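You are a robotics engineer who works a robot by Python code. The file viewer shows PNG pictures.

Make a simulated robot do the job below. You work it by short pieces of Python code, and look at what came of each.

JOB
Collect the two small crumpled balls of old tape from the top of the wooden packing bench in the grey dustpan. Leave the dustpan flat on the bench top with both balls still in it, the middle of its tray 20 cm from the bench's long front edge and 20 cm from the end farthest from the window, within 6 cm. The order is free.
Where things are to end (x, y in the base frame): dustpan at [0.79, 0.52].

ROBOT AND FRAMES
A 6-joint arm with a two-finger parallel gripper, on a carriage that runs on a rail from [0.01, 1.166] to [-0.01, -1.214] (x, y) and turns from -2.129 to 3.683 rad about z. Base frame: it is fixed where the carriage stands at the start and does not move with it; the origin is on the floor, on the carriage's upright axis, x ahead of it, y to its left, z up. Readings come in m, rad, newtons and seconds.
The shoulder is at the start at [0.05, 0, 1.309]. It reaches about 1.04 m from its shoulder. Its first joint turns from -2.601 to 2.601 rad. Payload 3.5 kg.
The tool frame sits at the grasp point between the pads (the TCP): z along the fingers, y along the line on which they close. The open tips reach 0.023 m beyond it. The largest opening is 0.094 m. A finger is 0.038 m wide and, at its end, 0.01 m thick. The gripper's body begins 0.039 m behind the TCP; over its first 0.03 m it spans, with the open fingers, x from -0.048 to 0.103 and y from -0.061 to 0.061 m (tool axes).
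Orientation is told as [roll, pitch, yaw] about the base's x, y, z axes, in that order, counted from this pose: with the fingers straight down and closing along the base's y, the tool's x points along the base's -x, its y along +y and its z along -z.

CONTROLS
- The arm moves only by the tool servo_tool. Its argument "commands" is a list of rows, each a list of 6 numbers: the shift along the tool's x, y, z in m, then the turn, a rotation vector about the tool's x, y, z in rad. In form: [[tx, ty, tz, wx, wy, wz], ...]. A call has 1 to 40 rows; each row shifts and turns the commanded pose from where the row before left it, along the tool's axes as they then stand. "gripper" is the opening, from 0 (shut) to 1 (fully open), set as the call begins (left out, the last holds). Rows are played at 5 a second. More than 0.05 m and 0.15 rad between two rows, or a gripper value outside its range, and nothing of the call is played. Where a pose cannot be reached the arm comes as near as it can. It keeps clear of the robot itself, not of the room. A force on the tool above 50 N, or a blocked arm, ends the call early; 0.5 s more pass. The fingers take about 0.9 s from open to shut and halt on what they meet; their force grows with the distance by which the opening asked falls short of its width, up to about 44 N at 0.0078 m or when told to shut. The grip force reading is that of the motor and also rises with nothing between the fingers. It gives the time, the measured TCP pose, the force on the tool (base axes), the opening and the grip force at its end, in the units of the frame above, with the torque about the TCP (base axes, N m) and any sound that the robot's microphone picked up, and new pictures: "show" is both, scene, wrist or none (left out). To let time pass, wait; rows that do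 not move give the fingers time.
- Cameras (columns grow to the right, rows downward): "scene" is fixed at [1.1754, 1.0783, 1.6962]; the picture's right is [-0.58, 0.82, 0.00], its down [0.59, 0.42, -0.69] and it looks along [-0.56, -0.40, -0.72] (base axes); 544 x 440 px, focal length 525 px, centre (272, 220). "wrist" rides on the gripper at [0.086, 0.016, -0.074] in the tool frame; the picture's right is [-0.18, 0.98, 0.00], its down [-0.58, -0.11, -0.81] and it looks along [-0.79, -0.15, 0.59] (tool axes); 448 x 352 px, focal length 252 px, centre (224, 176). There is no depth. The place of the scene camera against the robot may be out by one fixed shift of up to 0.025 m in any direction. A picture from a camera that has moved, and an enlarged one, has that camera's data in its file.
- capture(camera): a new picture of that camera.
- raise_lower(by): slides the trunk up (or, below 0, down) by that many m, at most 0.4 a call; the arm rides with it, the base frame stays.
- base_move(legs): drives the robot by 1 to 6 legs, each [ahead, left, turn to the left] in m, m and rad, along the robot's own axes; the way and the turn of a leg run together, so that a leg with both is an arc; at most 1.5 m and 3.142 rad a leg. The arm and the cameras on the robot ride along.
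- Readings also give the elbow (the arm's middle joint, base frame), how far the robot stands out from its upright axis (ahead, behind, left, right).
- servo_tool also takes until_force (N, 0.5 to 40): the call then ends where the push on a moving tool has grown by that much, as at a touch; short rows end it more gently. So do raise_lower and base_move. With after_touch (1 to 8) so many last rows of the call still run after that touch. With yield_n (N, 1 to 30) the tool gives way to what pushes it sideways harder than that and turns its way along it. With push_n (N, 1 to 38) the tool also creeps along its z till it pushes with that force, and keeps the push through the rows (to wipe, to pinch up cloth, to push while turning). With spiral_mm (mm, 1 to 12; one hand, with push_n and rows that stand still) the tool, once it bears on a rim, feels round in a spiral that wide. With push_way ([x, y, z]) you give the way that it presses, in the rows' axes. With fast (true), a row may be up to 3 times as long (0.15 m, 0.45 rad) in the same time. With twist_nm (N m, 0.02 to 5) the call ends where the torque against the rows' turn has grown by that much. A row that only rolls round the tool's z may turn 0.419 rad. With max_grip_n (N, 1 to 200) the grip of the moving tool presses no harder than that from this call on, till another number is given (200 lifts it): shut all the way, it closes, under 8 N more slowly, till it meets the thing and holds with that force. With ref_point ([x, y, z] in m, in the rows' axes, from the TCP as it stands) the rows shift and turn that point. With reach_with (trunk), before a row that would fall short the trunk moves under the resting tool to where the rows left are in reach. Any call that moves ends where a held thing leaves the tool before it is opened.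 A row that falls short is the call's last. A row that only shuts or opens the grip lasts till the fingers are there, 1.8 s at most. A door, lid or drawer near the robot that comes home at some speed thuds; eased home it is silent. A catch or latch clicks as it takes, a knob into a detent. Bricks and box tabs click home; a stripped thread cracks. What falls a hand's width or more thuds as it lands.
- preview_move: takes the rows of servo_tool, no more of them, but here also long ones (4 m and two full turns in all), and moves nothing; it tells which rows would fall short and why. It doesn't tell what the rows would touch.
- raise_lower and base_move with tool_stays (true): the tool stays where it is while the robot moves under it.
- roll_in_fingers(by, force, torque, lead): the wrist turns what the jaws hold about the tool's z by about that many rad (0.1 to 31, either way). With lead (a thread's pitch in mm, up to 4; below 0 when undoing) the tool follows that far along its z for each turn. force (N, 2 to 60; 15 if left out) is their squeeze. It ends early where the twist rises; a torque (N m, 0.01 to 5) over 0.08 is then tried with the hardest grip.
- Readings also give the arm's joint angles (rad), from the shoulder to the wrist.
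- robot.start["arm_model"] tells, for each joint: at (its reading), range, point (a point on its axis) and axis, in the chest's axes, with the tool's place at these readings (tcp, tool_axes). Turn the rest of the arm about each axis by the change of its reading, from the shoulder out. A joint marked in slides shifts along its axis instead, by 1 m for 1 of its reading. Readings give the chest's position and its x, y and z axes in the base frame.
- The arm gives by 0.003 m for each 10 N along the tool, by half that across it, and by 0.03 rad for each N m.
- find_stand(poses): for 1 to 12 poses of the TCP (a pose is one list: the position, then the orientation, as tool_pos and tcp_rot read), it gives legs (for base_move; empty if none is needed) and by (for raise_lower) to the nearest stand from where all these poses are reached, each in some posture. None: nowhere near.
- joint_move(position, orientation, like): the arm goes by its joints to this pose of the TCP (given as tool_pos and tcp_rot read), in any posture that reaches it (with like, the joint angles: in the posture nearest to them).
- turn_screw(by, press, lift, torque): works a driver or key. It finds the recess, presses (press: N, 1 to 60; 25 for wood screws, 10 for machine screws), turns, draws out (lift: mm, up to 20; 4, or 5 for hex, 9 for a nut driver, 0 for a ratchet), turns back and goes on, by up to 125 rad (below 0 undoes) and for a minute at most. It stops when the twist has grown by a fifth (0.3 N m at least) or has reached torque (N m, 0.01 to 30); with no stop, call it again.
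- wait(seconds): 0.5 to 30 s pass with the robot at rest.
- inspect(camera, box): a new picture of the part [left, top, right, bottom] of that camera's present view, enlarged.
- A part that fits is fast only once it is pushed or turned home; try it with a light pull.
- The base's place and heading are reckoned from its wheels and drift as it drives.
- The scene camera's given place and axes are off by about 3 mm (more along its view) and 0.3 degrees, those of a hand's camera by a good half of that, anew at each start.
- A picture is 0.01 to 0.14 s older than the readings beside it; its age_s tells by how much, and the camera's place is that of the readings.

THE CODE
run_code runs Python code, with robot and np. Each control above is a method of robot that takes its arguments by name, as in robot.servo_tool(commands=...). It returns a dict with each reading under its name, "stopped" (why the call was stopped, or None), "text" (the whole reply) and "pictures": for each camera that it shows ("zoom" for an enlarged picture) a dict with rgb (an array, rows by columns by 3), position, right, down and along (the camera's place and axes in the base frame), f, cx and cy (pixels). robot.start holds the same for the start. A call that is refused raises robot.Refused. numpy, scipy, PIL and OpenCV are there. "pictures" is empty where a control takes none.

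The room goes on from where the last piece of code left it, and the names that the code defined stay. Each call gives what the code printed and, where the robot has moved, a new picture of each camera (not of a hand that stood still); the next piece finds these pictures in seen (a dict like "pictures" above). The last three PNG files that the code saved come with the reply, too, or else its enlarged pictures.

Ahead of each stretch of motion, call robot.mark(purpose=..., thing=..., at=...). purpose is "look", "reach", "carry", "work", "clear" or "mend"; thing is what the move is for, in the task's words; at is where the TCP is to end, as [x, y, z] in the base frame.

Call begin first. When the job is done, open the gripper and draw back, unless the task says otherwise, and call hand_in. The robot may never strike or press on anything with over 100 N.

Request:
begin()

```text
The code runs in /workdir/runs/start0.
t: 0.0
tool_pos: [0.6173, 0.1107, 1.1367]
tcp_rot: [-0.001, 0.0, 0.0]
ft_force: [1.2, -1.0, -0.6]
wrist_torque: [0.01, 0.02, 0.0]
opening: 0.094
gripper_force: 0.1
joint angles: [-0.19, 0.0, 0.086, 0.091, 0.0, -1.571, 0.192]
elbow: [0.5183, 0.0942, 1.3078]
trunk travel left (down, up): [-0.834, 0.136]
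robot x, y, heading: [-0.0029, 0.0015, 0.003]
stands out: [0.665, 0.287, 1.377, 1.425]
chest position: [-0.0008, -0.0006, 1.3087]
chest axes: [[1.0, 0.0, 0.0], [0.0, 1.0, 0.0], [0.0, 0.0, 1.0]]
at 0 s; pictures: scene, wrist
```

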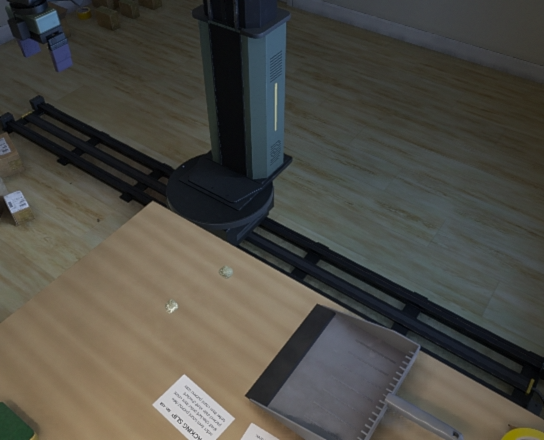

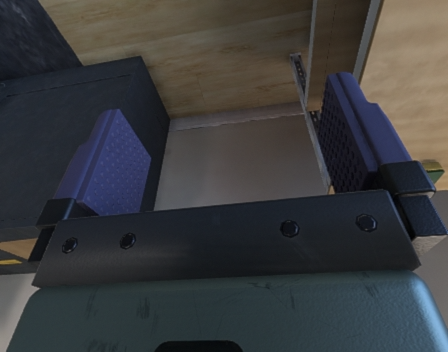

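```python
import numpy as np, json
from PIL import Image
s=robot.start
for k,v in s.items():
    if k not in('pictures',): print(k, v)
for k,p in s['pictures'].items():
    print(k,{a:(b if a!='rgb' else b.shape) for a,b in p.items()})
Image.fromarray(s['pictures']['scene']['rgb']).resize((1632,1320),Image.LANCZOS).save('s0.png')
```

```text
stopped None
text t: 0.0
tool_pos: [0.6173, 0.1107, 1.1367]
tcp_rot: [-0.001, 0.0, 0.0]
ft_force: [1.2, -1.0, -0.6]
wrist_torque: [0.01, 0.02, 0.0]
opening: 0.094
gripper_force: 0.1
joint angles: [-0.19, 0.0, 0.086, 0.091, 0.0, -1.571, 0.192]
elbow: [0.5183, 0.0942, 1.3078]
trunk travel left (down, up): [-0.834, 0.136]
robot x, y, heading: [-0.0029, 0.0015, 0.003]
stands out: [0.665, 0.287, 1.377, 1.425]
chest position: [-0.0008, -0.0006, 1.3087]
chest axes: [[1.0, 0.0, 0.0], [0.0, 1.0, 0.0], [0.0, 0.0, 1.0]]
t 0.0
tool_pos [0.6173, 0.1107, 1.1367]
tcp_rot [-0.001, 0.0, 0.0]
ft_force [1.2, -1.0, -0.6]
wrist_torque [0.01, 0.02, 0.0]
opening 0.094
gripper_force 0.1
joint angles [-0.19, 0.0, 0.086, 0.091, 0.0, -1.571, 0.192]
elbow [0.5183, 0.0942, 1.3078]
trunk travel left (down, up) [-0.834, 0.136]
robot x, y, heading [-0.0029, 0.0015, 0.003]
stands out [0.665, 0.287, 1.377, 1.425]
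chest position [-0.0008, -0.0006, 1.3087]
chest axes [[1.0, 0.0, 0.0], [0.0, 1.0, 0.0], [0.0, 0.0, 1.0]]
arm_model {'at': [-0.19111, 0.0, 0.0857, 0.09163, 0.0, -1.5708, 0.19111], 'range': [[-2.56563, 2.56563], [0.0, 0.0], [0.0, 0.24435], [0.0, 0.24435], [-2.86234, 2.86234], [-2.00713, 2.00713], [-3.00197, 3.00197]], 'point': [[0.05, 0.0, -0.11], [0.05, 0.0, 0.0], [0.409, 0.0694, 0.0], [0.5185, 0.0906, 0.0], [0.5185, 0.0906, 0.0], [0.6167, 0.1096, 0.0], [0.6167, 0.1096, -0.065]], 'axis': [[0.0, 0.0, -1.0], [0.0, 0.0, 0.0], [0.9818, 0.1899, 0.0], [0.9818, 0.1899, 0.0], [0.9818, 0.1899, 0.0], [0.1899, -0.9818, 0.0001], [0.0, 0.0, -1.0]], 'slides': [False, False, True, True, False, False, False], 'tcp': [0.6167, 0.1096, -0.172], 'tool_axes': [[-1.0, 0.0001, 0.0], [0.0001, 1.0, 0.0], [0.0, 0.0, -1.0]]}
scene {'position': array([1.1754, 1.0783, 1.6962]), 'right': array([-0.577 ,  0.8168,  0.    ]), 'down': array([ 0.59  ,  0.4168, -0.6915]), 'along': array([-0.5648, -0.399 , -0.7223]), 'f': 525.0, 'cx': 272.0, 'cy': 220.0, 'age_s': 0.11, 'rgb': (440, 544, 3)}
wrist {'position': array([0.5301, 0.1253, 1.2131]), 'right': array([0.1841, 0.9829, 0.0011]), 'down': array([ 0.5826, -0.1101,  0.8053]), 'along': array([ 0.7916, -0.1476, -0.5929]), 'f': 252.5, 'cx': 224.0, 'cy': 176.0, 'age_s': 0.022, 'rgb': (352, 448, 3)}
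at 0 s; pictures: s0.png
```

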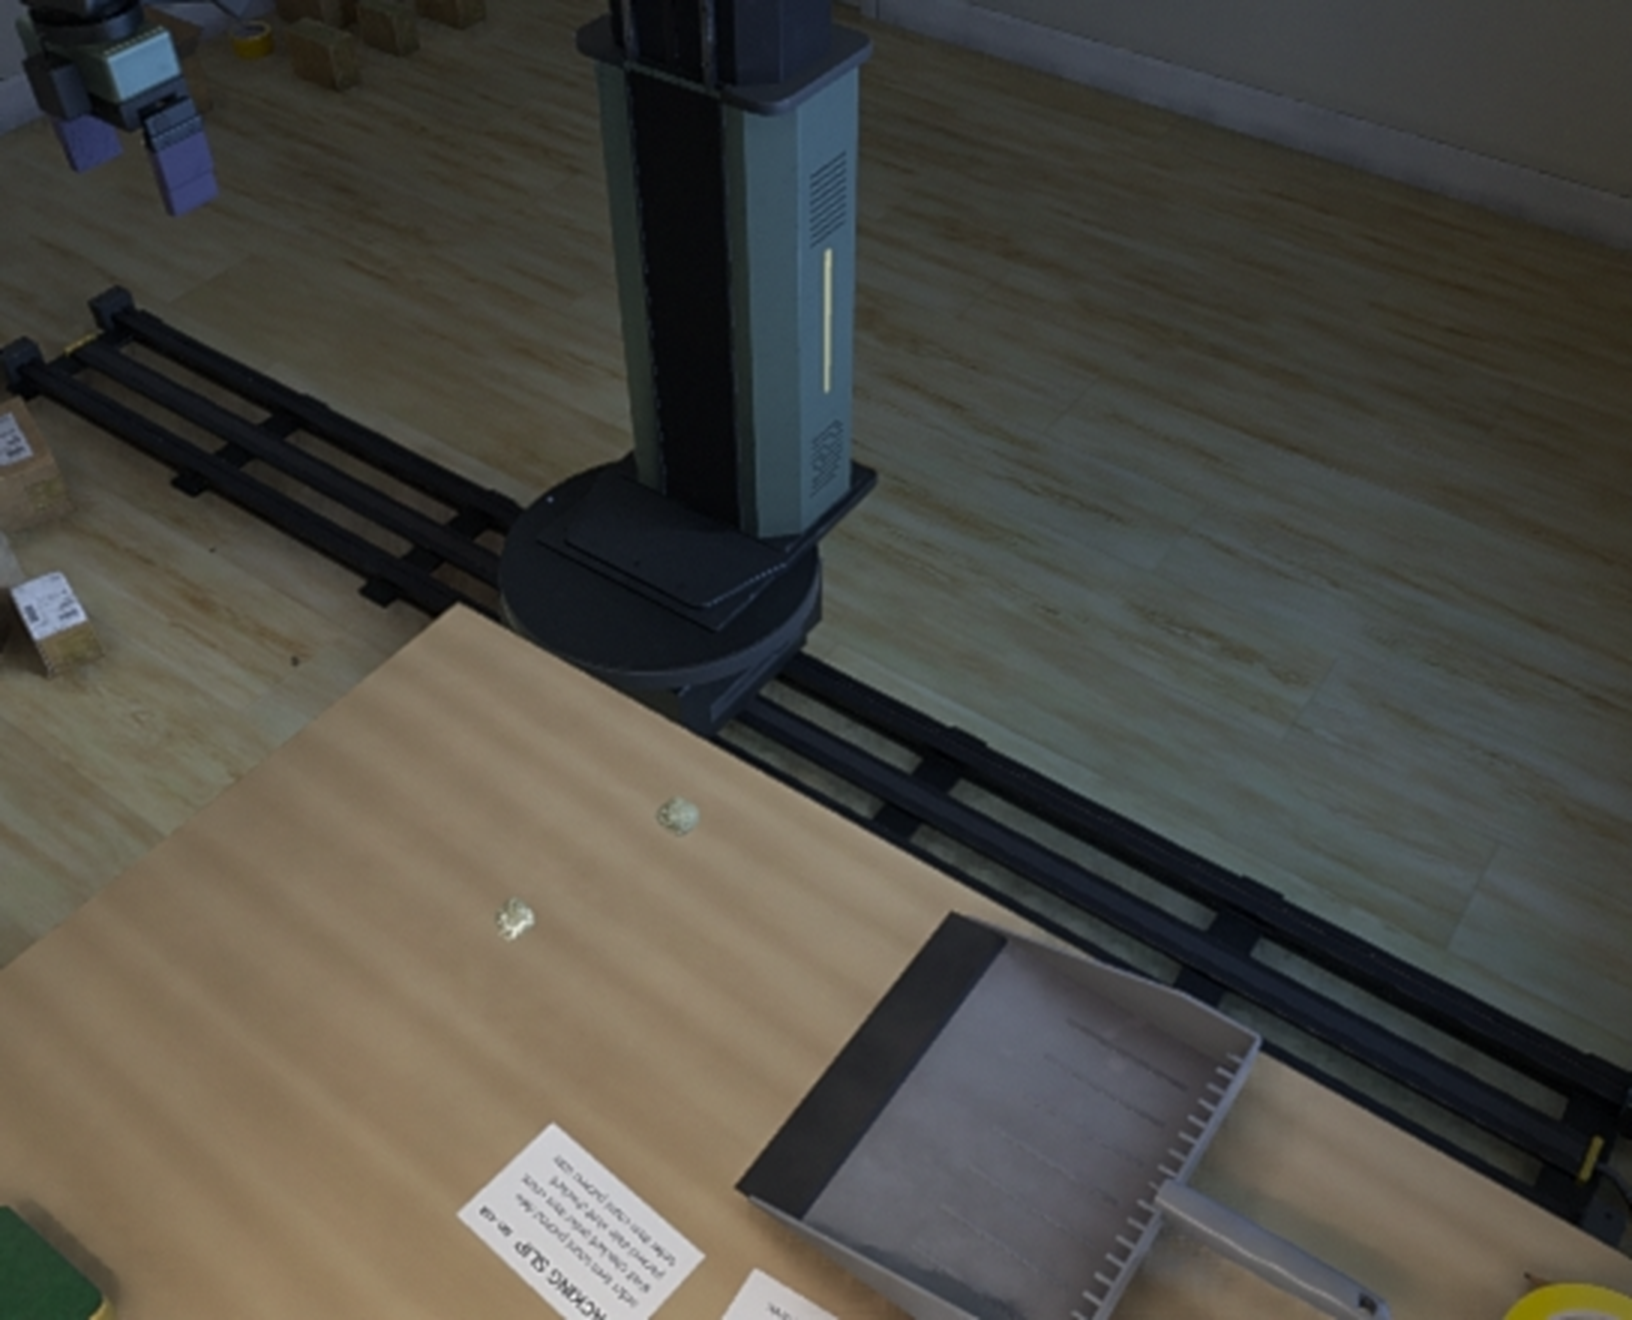

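```python
Z={}
for n,b in dict(paper=[140,355,290,440],pan=[235,290,470,440],balls=[145,245,255,335]).items():
    r=robot.inspect(camera='scene',box=b)
    p=r['pictures']['zoom']; Z[n]=p
    print(n,{a:(b if a!='rgb' else b.shape) for a,b in p.items()})
    im=Image.fromarray(p['rgb'])
    if n=='paper': im=im.rotate(180)
    im.resize((im.width*2,im.height*2),Image.LANCZOS).save(n+'.png')
```

```text
paper {'position': array([1.1754, 1.0783, 1.6962]), 'right': array([-0.577 ,  0.8168,  0.    ]), 'down': array([ 0.59  ,  0.4168, -0.6915]), 'along': array([-0.5648, -0.399 , -0.7223]), 'f': 1904.0, 'cx': 478.7, 'cy': -357.9, 'age_s': 0.11, 'rgb': (440, 544, 3)}
pan {'position': array([1.1754, 1.0783, 1.6962]), 'right': array([-0.577 ,  0.8168,  0.    ]), 'down': array([ 0.59  ,  0.4168, -0.6915]), 'along': array([-0.5648, -0.399 , -0.7223]), 'f': 1215.3, 'cx': 85.7, 'cy': -69.3, 'age_s': 0.11, 'rgb': (440, 544, 3)}
balls {'position': array([1.1754, 1.0783, 1.6962]), 'right': array([-0.577 ,  0.8168,  0.    ]), 'down': array([ 0.59  ,  0.4168, -0.6915]), 'along': array([-0.5648, -0.399 , -0.7223]), 'f': 2566.7, 'cx': 624.0, 'cy': -122.2, 'age_s': 0.11, 'rgb': (440, 544, 3)}
at 0 s; pictures: paper.png, pan.png, balls.png
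```

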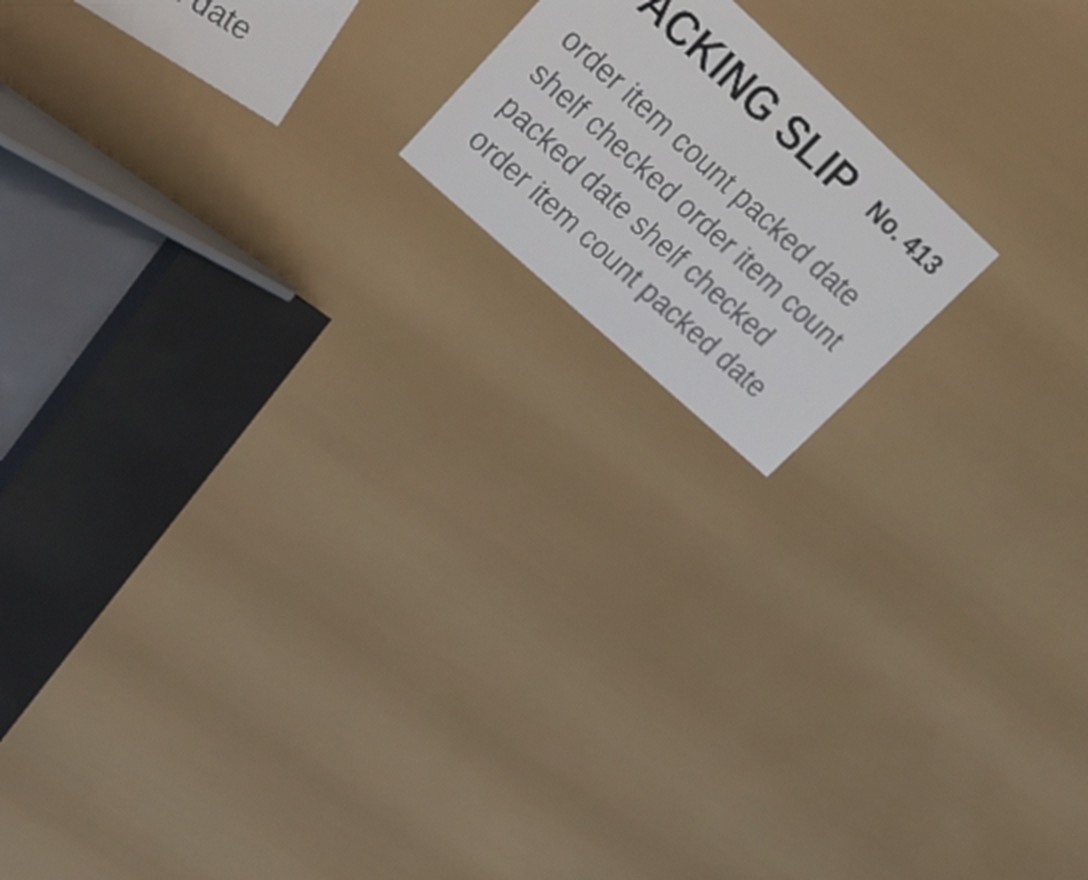

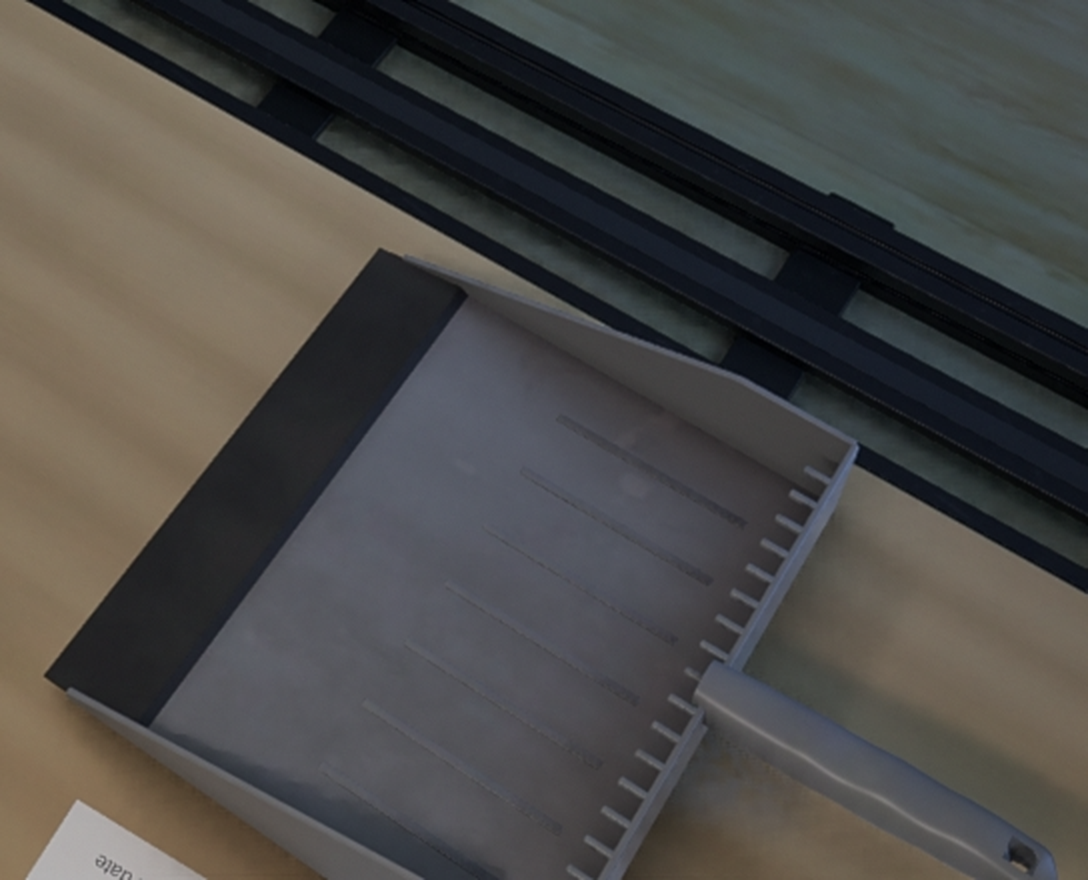

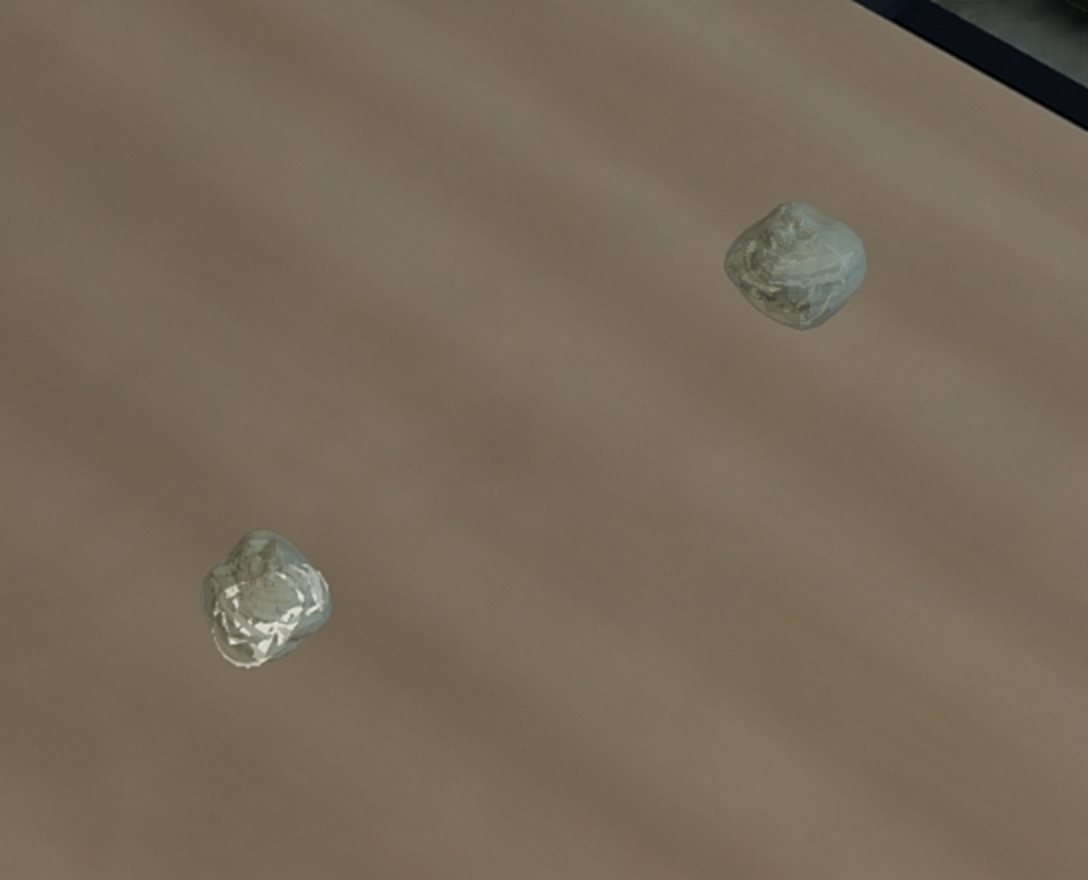

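```python
S=s['pictures']['scene']; W=s['pictures']['wrist']
def ray(p,u,v):
    d=p['along']+p['right']*(u-p['cx'])/p['f']+p['down']*(v-p['cy'])/p['f']
    return np.array(p['position']),d/np.linalg.norm(d)
def atz(p,u,v,z):
    o,d=ray(p,u,v); return o+d*(z-o[2])/d[2]
def proj(p,X):
    d=np.array(X)-p['position']; z=d@p['along']
    return np.array([p['cx']+p['f']*(d@p['right'])/z,p['cy']+p['f']*(d@p['down'])/z])
def tri(obs):
    A=np.zeros((3,3));b=np.zeros(3)
    for p,u,v in obs:
        o,d=ray(p,u,v);M=np.eye(3)-np.outer(d,d);A+=M;b+=M@o
    X=np.linalg.solve(A,b)
    return X,[np.round(proj(p,X)-[u,v],1) for p,u,v in obs]
np.set_printoptions(precision=4,suppress=True)
for z in (0.7,0.75,0.78,0.8,0.85,0.9):
    print(z,'corner',atz(S,459/3,603/3,z),'front',atz(S,1630/3,1253/3,z),'end',atz(S,0,968/3,z))
print(proj(S,[0.6173,0.1107+.047+.005,1.1367-.023])*3,proj(S,[0.6173,0.1107-.047-.005,1.1367-.023])*3)
Image.fromarray(W['rgb']).resize((1344,1056),Image.LANCZOS).save('w0.png')
r=robot.inspect(camera='scene',box=[0,0,100,80]);Z['hand']=r['pictures']['zoom']
Image.fromarray(Z['hand']['rgb']).resize((1088,880),Image.LANCZOS).save('hand.png')
```

```text
0.7 corner [0.5248 0.2222 0.7   ] front [0.5257 1.2609 0.7   ] end [1.0006 0.2179 0.7   ]
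0.75 corner [0.5575 0.2652 0.75  ] front [0.5583 1.2517 0.75  ] end [1.0094 0.261  0.75  ]
0.78 corner [0.5771 0.2909 0.78  ] front [0.5779 1.2462 0.78  ] end [1.0146 0.2869 0.78  ]
0.8 corner [0.5901 0.3081 0.8   ] front [0.5909 1.2425 0.8   ] end [1.0181 0.3042 0.8   ]
0.85 corner [0.6228 0.3511 0.85  ] front [0.6235 1.2334 0.85  ] end [1.0269 0.3474 0.85  ]
0.9 corner [0.6554 0.3941 0.9   ] front [0.6561 1.2242 0.9   ] end [1.0357 0.3906 0.9   ]
[206.985  219.3658] [112.023  175.6238]
at 0 s; pictures: w0.png, hand.png
```

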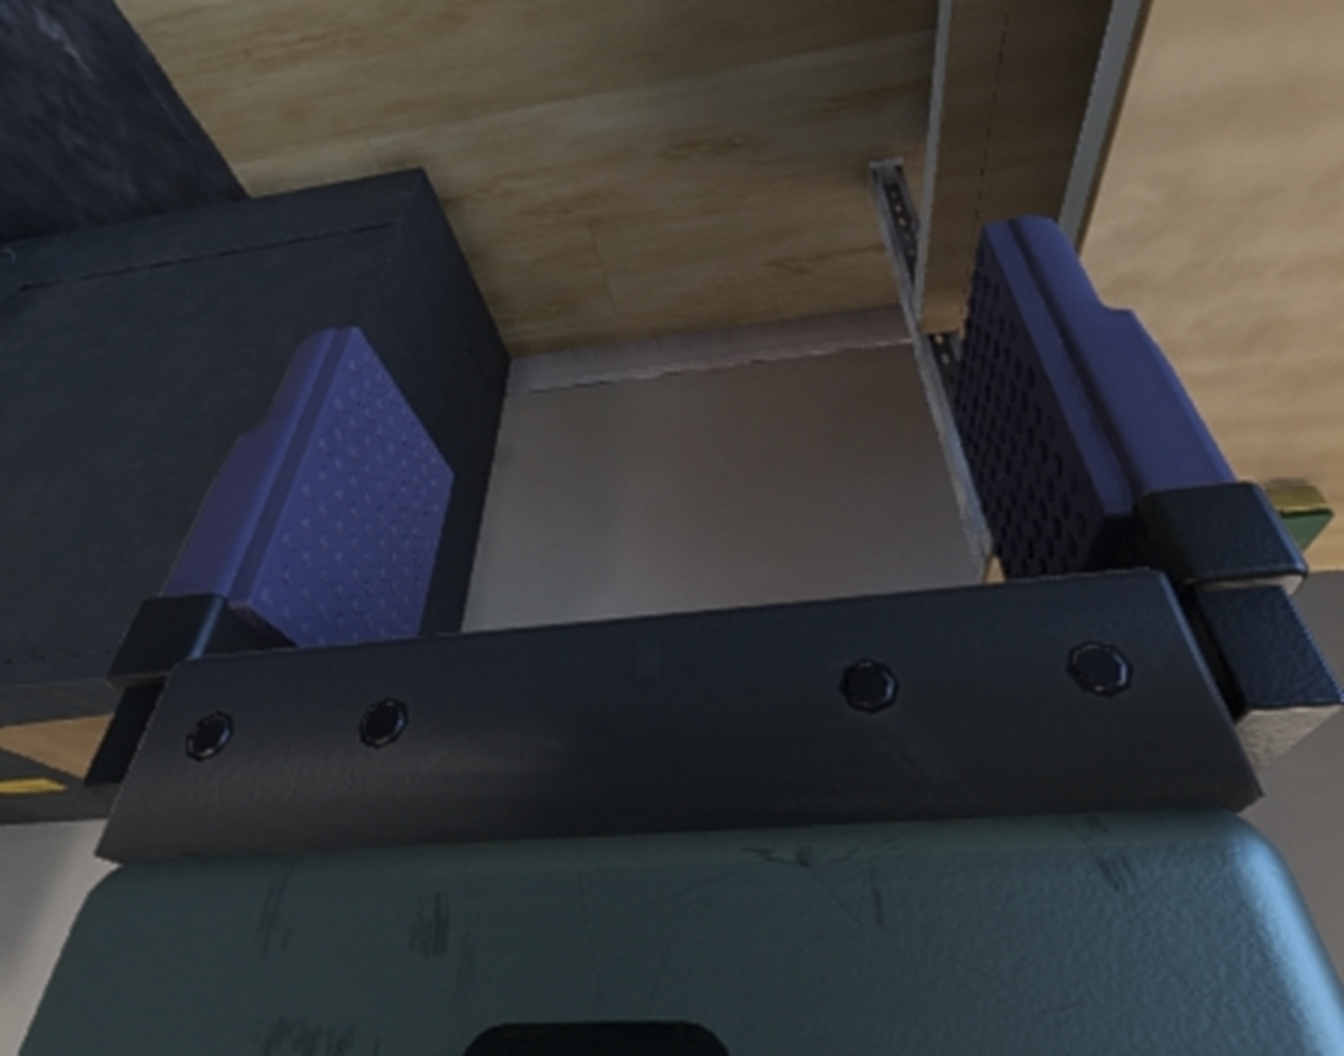

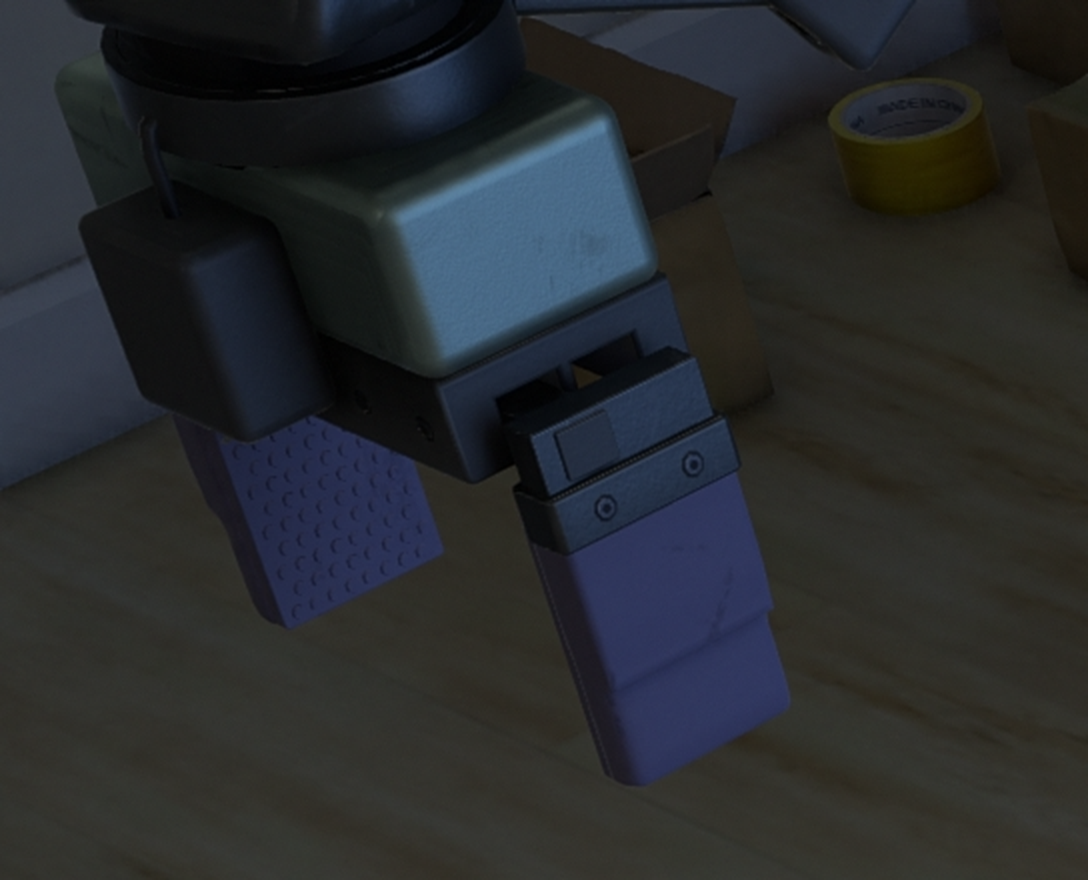

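```python
from scipy.optimize import least_squares
H=Z['hand']
pts=[([0.6173+.019,0.1107-.047,1.1137],(289,628)),([0.6173-.019,0.1107-.047,1.1137],(443,552)),([0.6173+.018,0.1107+.056,1.1137],(640,785)),([0.6173-.018,0.1107+.056,1.1137],(790,707))]
def shifted(p,d):
    q=dict(p);q['position']=np.array(p['position'])+d;return q
def res(d): return np.concatenate([proj(shifted(H,d),X)-np.array(uv)/2 for X,uv in pts]+[d*30])
o=least_squares(res,np.zeros(3));print(o.x,o.fun)
print('ray dir',ray(H,260,330)[1])
for z in (0.76,0.78,0.8,0.82,0.84):
    print(z,atz(W,1148/3,2/3,z),atz(W,1083/3,252/3,z),'scene',atz(shifted(S,o.x),459/3,603/3,z),atz(shifted(S,o.x),0,968/3,z))
```

```text
[-0.0075 -0.0012 -0.0158] [-0.7512  0.3785  2.6576 -1.3379 -1.3114  1.2152 -0.4851 -0.319  -0.2258
 -0.0352 -0.4746]
ray dir [-0.4406 -0.7745 -0.4539]
0.76 [0.7279 0.3404 0.76  ] [0.8776 0.3431 0.76  ] scene [0.5668 0.2862 0.76  ] [1.0064 0.2822 0.76  ]
0.78 [0.7192 0.3309 0.78  ] [0.8622 0.3335 0.78  ] scene [0.5799 0.3034 0.78  ] [1.0099 0.2994 0.78  ]
0.8 [0.7105 0.3214 0.8   ] [0.8469 0.3239 0.8   ] scene [0.5929 0.3205 0.8   ] [1.0134 0.3167 0.8   ]
0.82 [0.7017 0.3119 0.82  ] [0.8315 0.3143 0.82  ] scene [0.606  0.3377 0.82  ] [1.0169 0.334  0.82  ]
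0.84 [0.693  0.3024 0.84  ] [0.8162 0.3047 0.84  ] scene [0.619  0.3549 0.84  ] [1.0204 0.3513 0.84  ]
at 0 s; pictures: none, as the robot has not moved
```

```python
import cv2
dS=o.x.copy()
ZT=0.802
def sc(p): return shifted(p,dS)
B=sc(Z['balls']);P=sc(Z['pan'])
b1=atz(B,796/2,265/2,ZT+.011);b2=atz(B,265/2,598/2,ZT+.011)
print(b1,b2,'diam',70/B['f']*np.linalg.norm(b1-B['position']),66/B['f']*np.linalg.norm(b2-B['position']))
for n,(u,v),h in [('lipA',(381,249),0),('lipB',(46,677),0),('rampA',(467,295),.002),('rampB',(153,724),.002),('backA floor',(812,497),.002)]+[('backA top',(858,444),h) for h in (.04,.05,.06)]+[('h root',(708,682),h) for h in (.04,.05,.06)]+[('h hole',(1022,855),h) for h in (.04,.05,.06,.08,.1)]:
    print(n,atz(P,u/2,v/2,ZT+h))
def topview(p,z,x0=.5,x1=1.2,y0=.25,y1=1.3,k=1200):
    xs=x1-np.arange(int((x1-x0)*k))/k; ys=y1-np.arange(int((y1-y0)*k))/k
    X,Y=np.meshgrid(xs,ys,indexing='ij');D=np.stack([X,Y,X*0+z],-1)-p['position']
    zz=D@p['along'];u=p['cx']+p['f']*(D@p['right'])/zz-.5;v=p['cy']+p['f']*(D@p['down'])/zz-.5
    u[zz<=0]=-10
    im=cv2.remap(p['rgb'],u.astype('f4'),v.astype('f4'),cv2.INTER_CUBIC)
    for x in np.arange(np.ceil(x0*10)/10,x1,.1):
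        r=int((x1-x)*k);cv2.line(im,(0,r),(im.shape[1],r),(0,200,255),1);cv2.putText(im,'%.1f'%x,(2,r-2),0,.5,(255,255,0))
    for y in np.arange(np.ceil(y0*10)/10,y1,.1):
        c=int((y1-y)*k);cv2.line(im,(c,0),(c,im.shape[0]),(0,200,255),1);cv2.putText(im,'%.1f'%y,(c+2,14),0,.5,(255,255,0))
    return im
Image.fromarray(topview(sc(S),ZT)).save('top.png')
```

```text
[0.6684 0.606  0.813 ] [0.7969 0.5717 0.813 ] diam 0.030169595807691713 0.027520594521624853
lipA [0.6188 0.8006 0.802 ]
lipB [0.8576 0.7998 0.802 ]
rampA [0.6189 0.8436 0.804 ]
rampB [0.85   0.8441 0.804 ]
backA floor [0.6219 1.0046 0.804 ]
backA top [0.6143 1.0126 0.842 ]
backA top [0.6209 1.0134 0.852 ]
backA top [0.6275 1.0141 0.862 ]
h root [0.7354 1.0087 0.842 ]
h root [0.7406 1.0096 0.852 ]
h root [0.7457 1.0104 0.862 ]
h hole [0.7295 1.1249 0.842 ]
h hole [0.7347 1.1243 0.852 ]
h hole [0.7399 1.1237 0.862 ]
h hole [0.7504 1.1226 0.882 ]
h hole [0.7608 1.1215 0.902 ]
at 0 s; pictures: top.png
```

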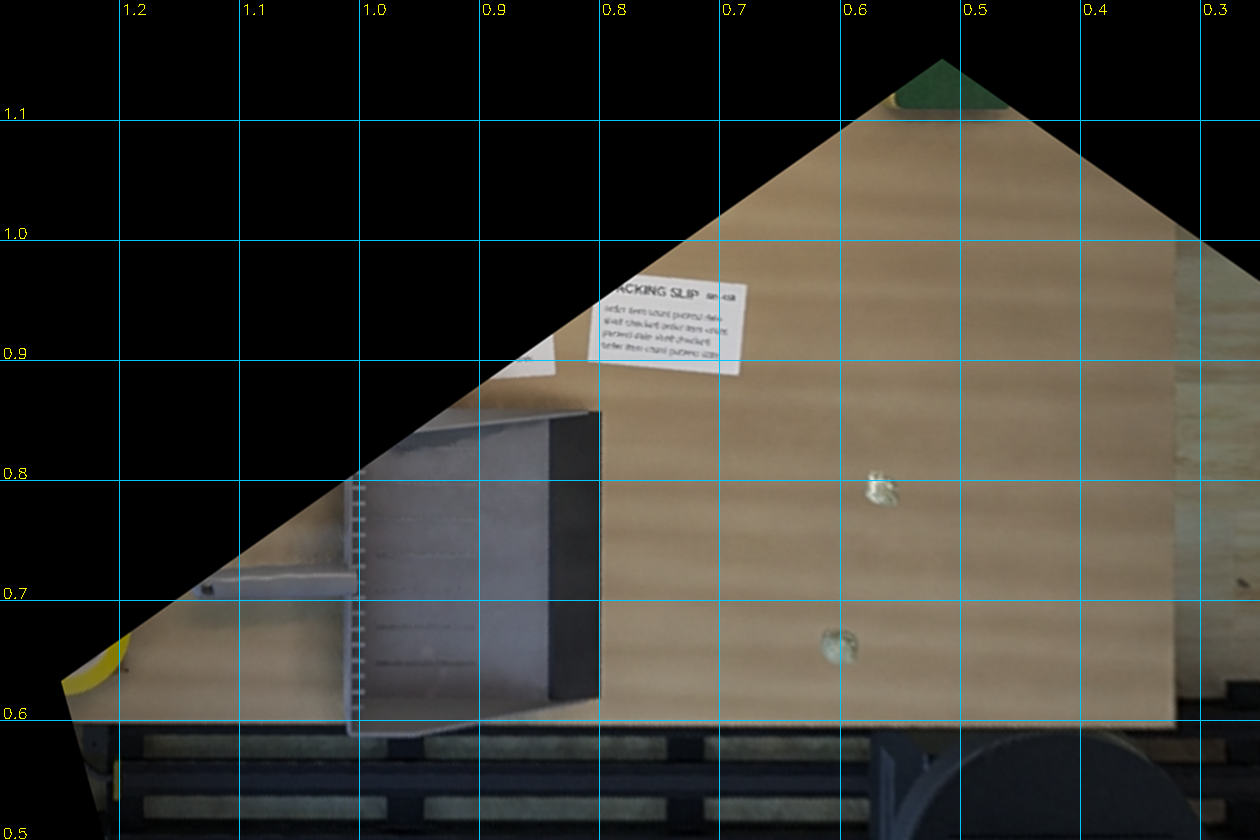

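```python
from scipy.spatial.transform import Rotation as R
R0=np.diag([-1.,1,-1])
def rot(rpy): return R.from_euler('xyz',rpy).as_matrix()@R0
for yaw in (np.pi/2,-np.pi/2,0):
    poses=[[*b1[:2],.83,0,0,yaw],[*b2[:2],.83,0,0,yaw],[.72,.92,.835,0,0,yaw],[.738,1.05,.85,0,0,yaw],[.79,.665,.85,0,0,yaw],[.738,1.05,.95,0,0,yaw]]
    print(robot.find_stand(poses=poses))
print(robot.preview_move(commands=[[0,0,.05,0,0,0]]*6))
```

```text
{'stopped': None, 'text': 'legs: None\nby: None', 'legs': None, 'by': None, 'pictures': {}}
{'stopped': None, 'text': 'legs: None\nby: None', 'legs': None, 'by': None, 'pictures': {}}
{'stopped': None, 'text': 'legs: None\nby: None', 'legs': None, 'by': None, 'pictures': {}}
{'stopped': None, 'text': "would fall short: row 1, 2, 3, 4, 5, 6 (row 1: the arm can't take that pose from this posture; short by 0.049 m and 0.0 rad; the last pose is in reach with the trunk moved by -0.3 m; with reach_with the robot looks for a place from which the rows are in reach)", 'would fall short': "row 1, 2, 3, 4, 5, 6 (row 1: the arm can't take that pose from this posture; short by 0.049 m and 0.0 rad; the last pose is in reach with the trunk moved by -0.3 m; with reach_with the robot looks for a place from which the rows are in reach)", 'pictures': {}}
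at 0 s; pictures: scene, wrist
```

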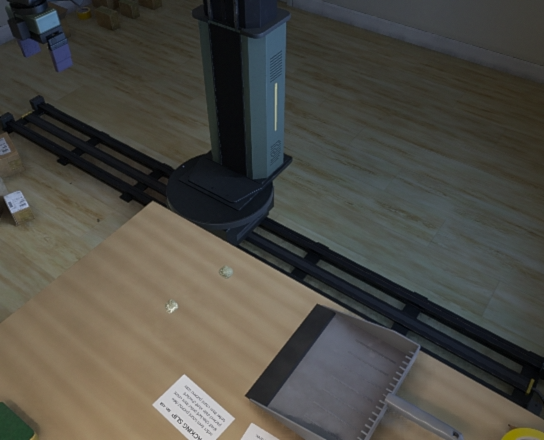

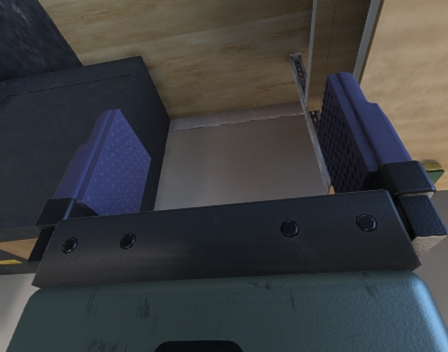

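```python
for yaw in (np.pi/2,-np.pi/2,0):
    poses=[[*b1[:2],.85,0,0,yaw],[*b2[:2],.85,0,0,yaw],[.72,.92,.85,0,0,yaw],[.738,1.05,.85,0,0,yaw],[.79,.665,.85,0,0,yaw]]
    print(robot.find_stand(poses=poses)['text'])
for c in ([[0,0,.005,0,0,0]],[[0,0,.02,0,0,0]],[[0,0,-.02,0,0,0]],[[-.05,-.1,0,0,0,1.57]],[[-.05,-.1,0,0,0,-1.57]]):
    print(c,robot.preview_move(commands=c)['text'])
```

```text
legs: None
by: None
legs: None
by: None
legs: None
by: None
[[0, 0, 0.005, 0, 0, 0]] would fall short: row 1 (row 1: the arm can't take that pose from this posture; short by 0.005 m and 0.0 rad; no clear posture reaches the last pose from here; with reach_with the robot looks for a place from which the rows are in reach)
[[0, 0, 0.02, 0, 0, 0]] would fall short: row 1 (row 1: the arm can't take that pose from this posture; short by 0.02 m and 0.0 rad; no clear posture reaches the last pose from here; with reach_with the robot looks for a place from which the rows are in reach)
[[0, 0, -0.02, 0, 0, 0]] would fall short: row 1 (row 1: the arm can't take that pose from this posture; short by 0.02 m and 0.0 rad; no clear posture reaches the last pose from here; with reach_with the robot looks for a place from which the rows are in reach)
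[[-0.05, -0.1, 0, 0, 0, 1.57]] every row is in reach
[[-0.05, -0.1, 0, 0, 0, -1.57]] every row is in reach
at 0 s; pictures: scene, wrist
```

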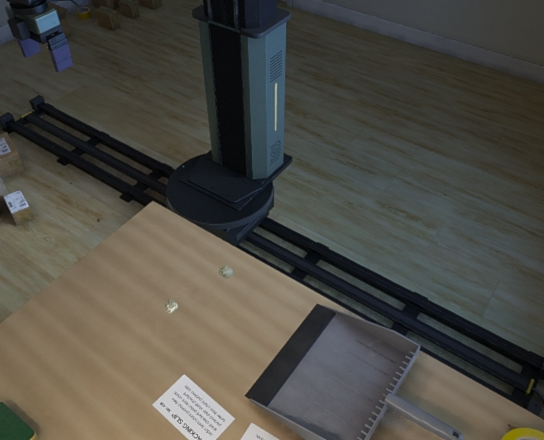

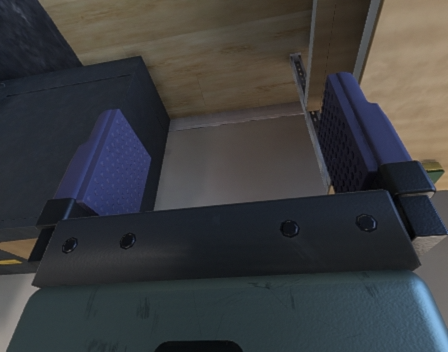

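```python
for z in (1.1367,.8367):
  for yaw in (np.pi/2,-np.pi/2):
    poses=[[*b1[:2],z,0,0,yaw],[*b2[:2],z,0,0,yaw],[.72,.92,z,0,0,yaw],[.738,1.05,z,0,0,yaw],[.79,.665,z,0,0,yaw]]
    print(z,yaw,robot.find_stand(poses=poses)['text'])
r=robot.inspect(camera='scene',box=[375,365,468,440]);Z['handle']=r['pictures']['zoom']
Image.fromarray(Z['handle']['rgb']).resize((1088,880),Image.LANCZOS).save('handle.png')
```

```text
1.1367 1.5707963267948966 legs: [[0.0062, 0.753, 0.0]]
by: 0.0
1.1367 -1.5707963267948966 legs: [[0.0062, 0.753, 0.0]]
by: 0.0
0.8367 1.5707963267948966 legs: [[0.0062, 0.753, 0.0]]
by: -0.3
0.8367 -1.5707963267948966 legs: [[0.0062, 0.753, 0.0]]
by: -0.3
at 0 s; pictures: scene, wrist, handle.png
```

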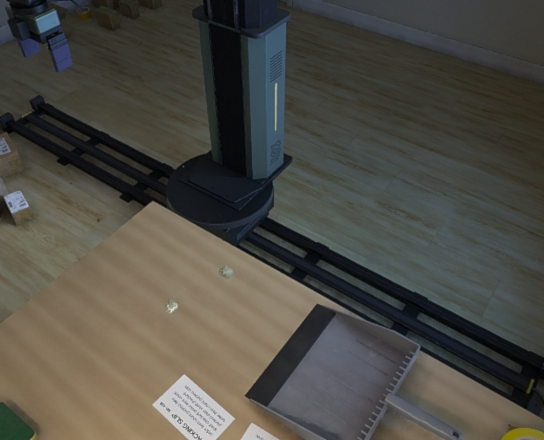

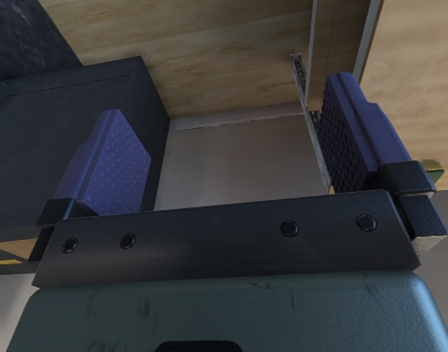

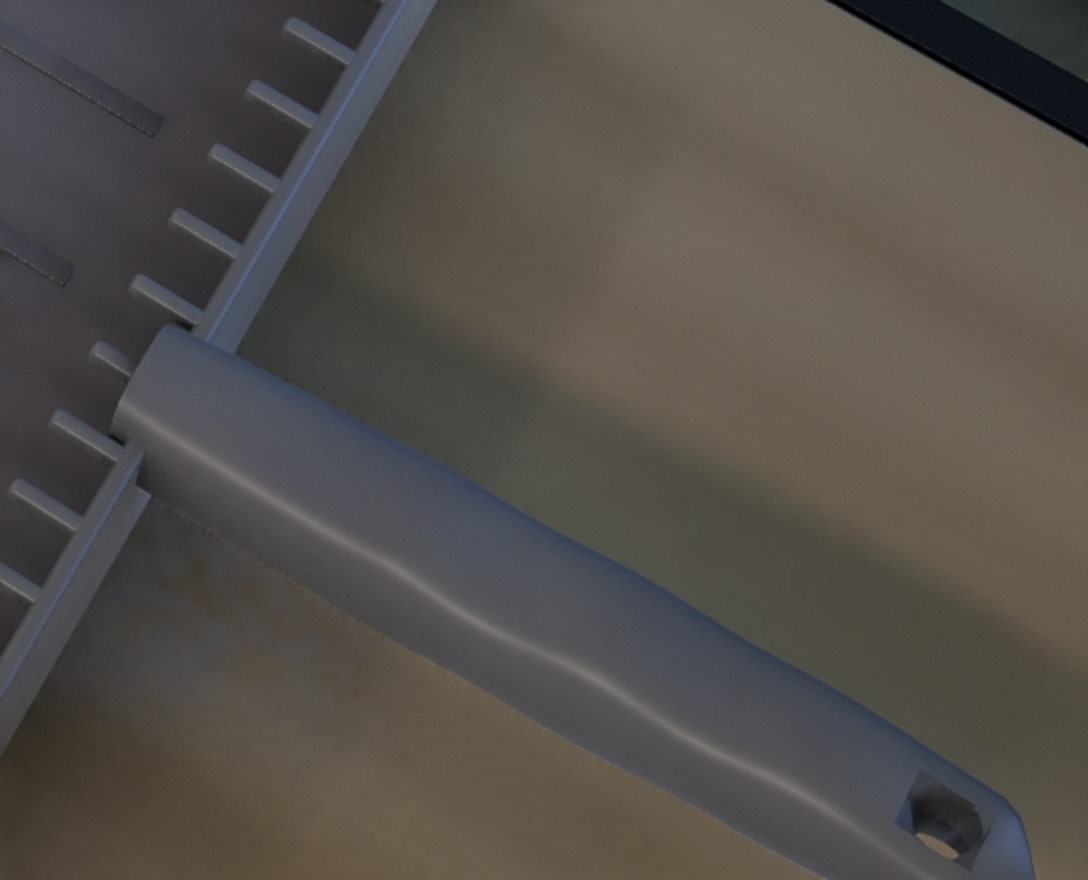

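```python
last=robot.start
def show(r):
    global last; last=r
    print({k:r.get(k) for k in ('stopped','t','tool_pos','tcp_rot','ft_force','wrist_torque','opening','gripper_force')}, [l for l in r['text'].split('\n') if 'sound' in l or 'short' in l])
    return r
def rows_to(xy,yaw,v=.035,w=.11,nmin=2):
    p0=np.array(last['tool_pos']);Ra=rot(last['tcp_rot']);Rb=rot([0,0,yaw])
    p1=np.array([xy[0],xy[1],p0[2]]);rv=R.from_matrix(Ra.T@Rb).as_rotvec()
    n=int(max(nmin,np.ceil(np.linalg.norm(p1-p0)/v*1.34),np.ceil(np.linalg.norm(rv)/w*1.34)))
    t=(np.arange(n)+.5)/n;sp=np.minimum(1,np.minimum(t,1-t)/.25);ss=np.r_[0,np.cumsum(sp)/sp.sum()]
    rows=[]
    for a,b in zip(ss[:-1],ss[1:]):
        Rc=Ra@R.from_rotvec(rv*a).as_matrix()
        rows.append([*(Rc.T@((p1-p0)*(b-a))),*(rv*(b-a))])
    return [[float(x) for x in r] for r in rows]
def go(xy,yaw,v=.035,w=.14,nmin=2,**k): return show(robot.servo_tool(commands=rows_to(xy,yaw,v,w,nmin),**k))
def toz(z,**k): return show(robot.raise_lower(by=float(z-last['tool_pos'][2]),**k))
def save(p,n,k=2): 
    im=Image.fromarray(p['rgb']);im.resize((im.width*k,im.height*k),Image.LANCZOS).save(n)
YAW=-np.pi/2
robot.mark(purpose='reach',thing='first ball of old tape',at=[float(b1[0]),float(b1[1]),.828])
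r=show(robot.base_move(legs=[[0.006,0.62,0.0]]));print(r['text'])
assert r['stopped'] is None
print(robot.preview_move(commands=rows_to(b1,YAW,w=.14))['text'])
r=go(b1,YAW,gripper=.7)
assert r['stopped'] is None
r=toz(.92);print(r['text'])
```

```text
{'stopped': None, 't': 3.5, 'tool_pos': [0.6215, 0.7206, 1.1369], 'tcp_rot': [-0.001, 0.0, 0.0], 'ft_force': [0.9, 0.3, -0.5], 'wrist_torque': [-0.01, 0.02, 0.02], 'opening': 0.094, 'gripper_force': 0.1} []
t: 3.5
tool_pos: [0.6215, 0.7206, 1.1369]
tcp_rot: [-0.001, 0.0, 0.0]
ft_force: [0.9, 0.3, -0.5]
wrist_torque: [-0.01, 0.02, 0.02]
opening: 0.094
gripper_force: 0.1
joint angles: [-0.19, 0.0, 0.086, 0.093, 0.0, -1.571, 0.192]
elbow: [0.5214, 0.7025, 1.3087]
trunk travel left (down, up): [-0.834, 0.136]
robot x, y, heading: [0.006, 0.612, 0.001]
stands out: [0.665, 0.287, 0.766, 2.036]
chest position: [0.0051, 0.6105, 1.3093]
chest axes: [[1.0, -0.0001, -0.0006], [0.0001, 1.0, 0.0002], [0.0006, -0.0002, 1.0]]
every row is in reach
{'stopped': None, 't': 7.0, 'tool_pos': [0.6694, 0.6063, 1.1372], 'tcp_rot': [0.004, -0.003, -1.572], 'ft_force': [0.2, 0.7, -0.3], 'wrist_torque': [-0.02, -0.01, -0.01], 'opening': 0.066, 'gripper_force': 0.0} []
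{'stopped': None, 't': 10.0, 'tool_pos': [0.6684, 0.6062, 0.9195], 'tcp_rot': [0.004, -0.002, -1.567], 'ft_force': [-0.1, -0.1, 0.4], 'wrist_torque': [-0.01, -0.02, 0.0], 'opening': 0.066, 'gripper_force': 0.0} []
t: 10.0
tool_pos: [0.6684, 0.6062, 0.9195]
tcp_rot: [0.004, -0.002, -1.567]
ft_force: [-0.1, -0.1, 0.4]
wrist_torque: [-0.01, -0.02, 0.0]
opening: 0.066
gripper_force: 0.0
joint angles: [0.009, 0.0, 0.105, 0.11, -0.002, -1.567, 1.56]
elbow: [0.5647, 0.6054, 1.0919]
trunk travel left (down, up): [-0.617, 0.353]
robot x, y, heading: [0.0059, 0.6124, 0.001]
stands out: [0.712, 0.287, 0.765, 2.037]
chest position: [0.0041, 0.6123, 1.092]
chest axes: [[1.0, 0.0, 0.0], [0.0, 1.0, 0.0], [0.0, 0.0, 1.0]]
at 10 s; pictures: scene, wrist
```

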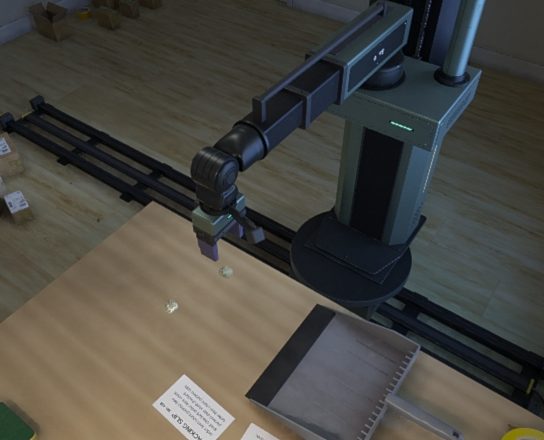

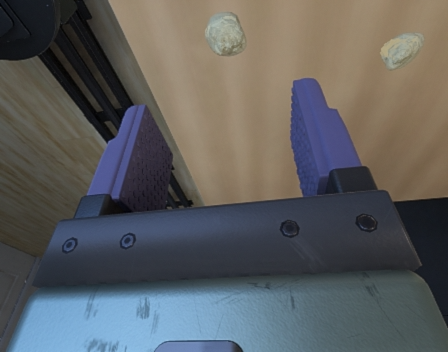

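```python
W1=seen['wrist'];save(W1,'w1.png',3)
r=robot.inspect(camera='scene',box=[175,200,275,285]);Z['h2']=r['pictures']['zoom'];save(Z['h2'],'h2.png')
print(proj(W1,b1),proj(W1,b2))
print(tri([(W1,225.5,34),(B,796/2,265/2)]),tri([(W1,402,51),(B,265/2,598/2)]))
print(atz(W1,225.5,34,.813),atz(W1,402,51,.813))
```

```text
[221.9877  42.6625] [402.3535  56.7015]
(array([0.6727, 0.6123, 0.8202]), [array([1.1, 3.4]), array([4.1, 2.6])]) (array([0.7966, 0.5729, 0.8112]), [array([-0.4,  2.9]), array([3.1, 3.4])])
[0.6719 0.6113 0.813 ] [0.795  0.5763 0.813 ]
at 10 s; pictures: w1.png, h2.png
```

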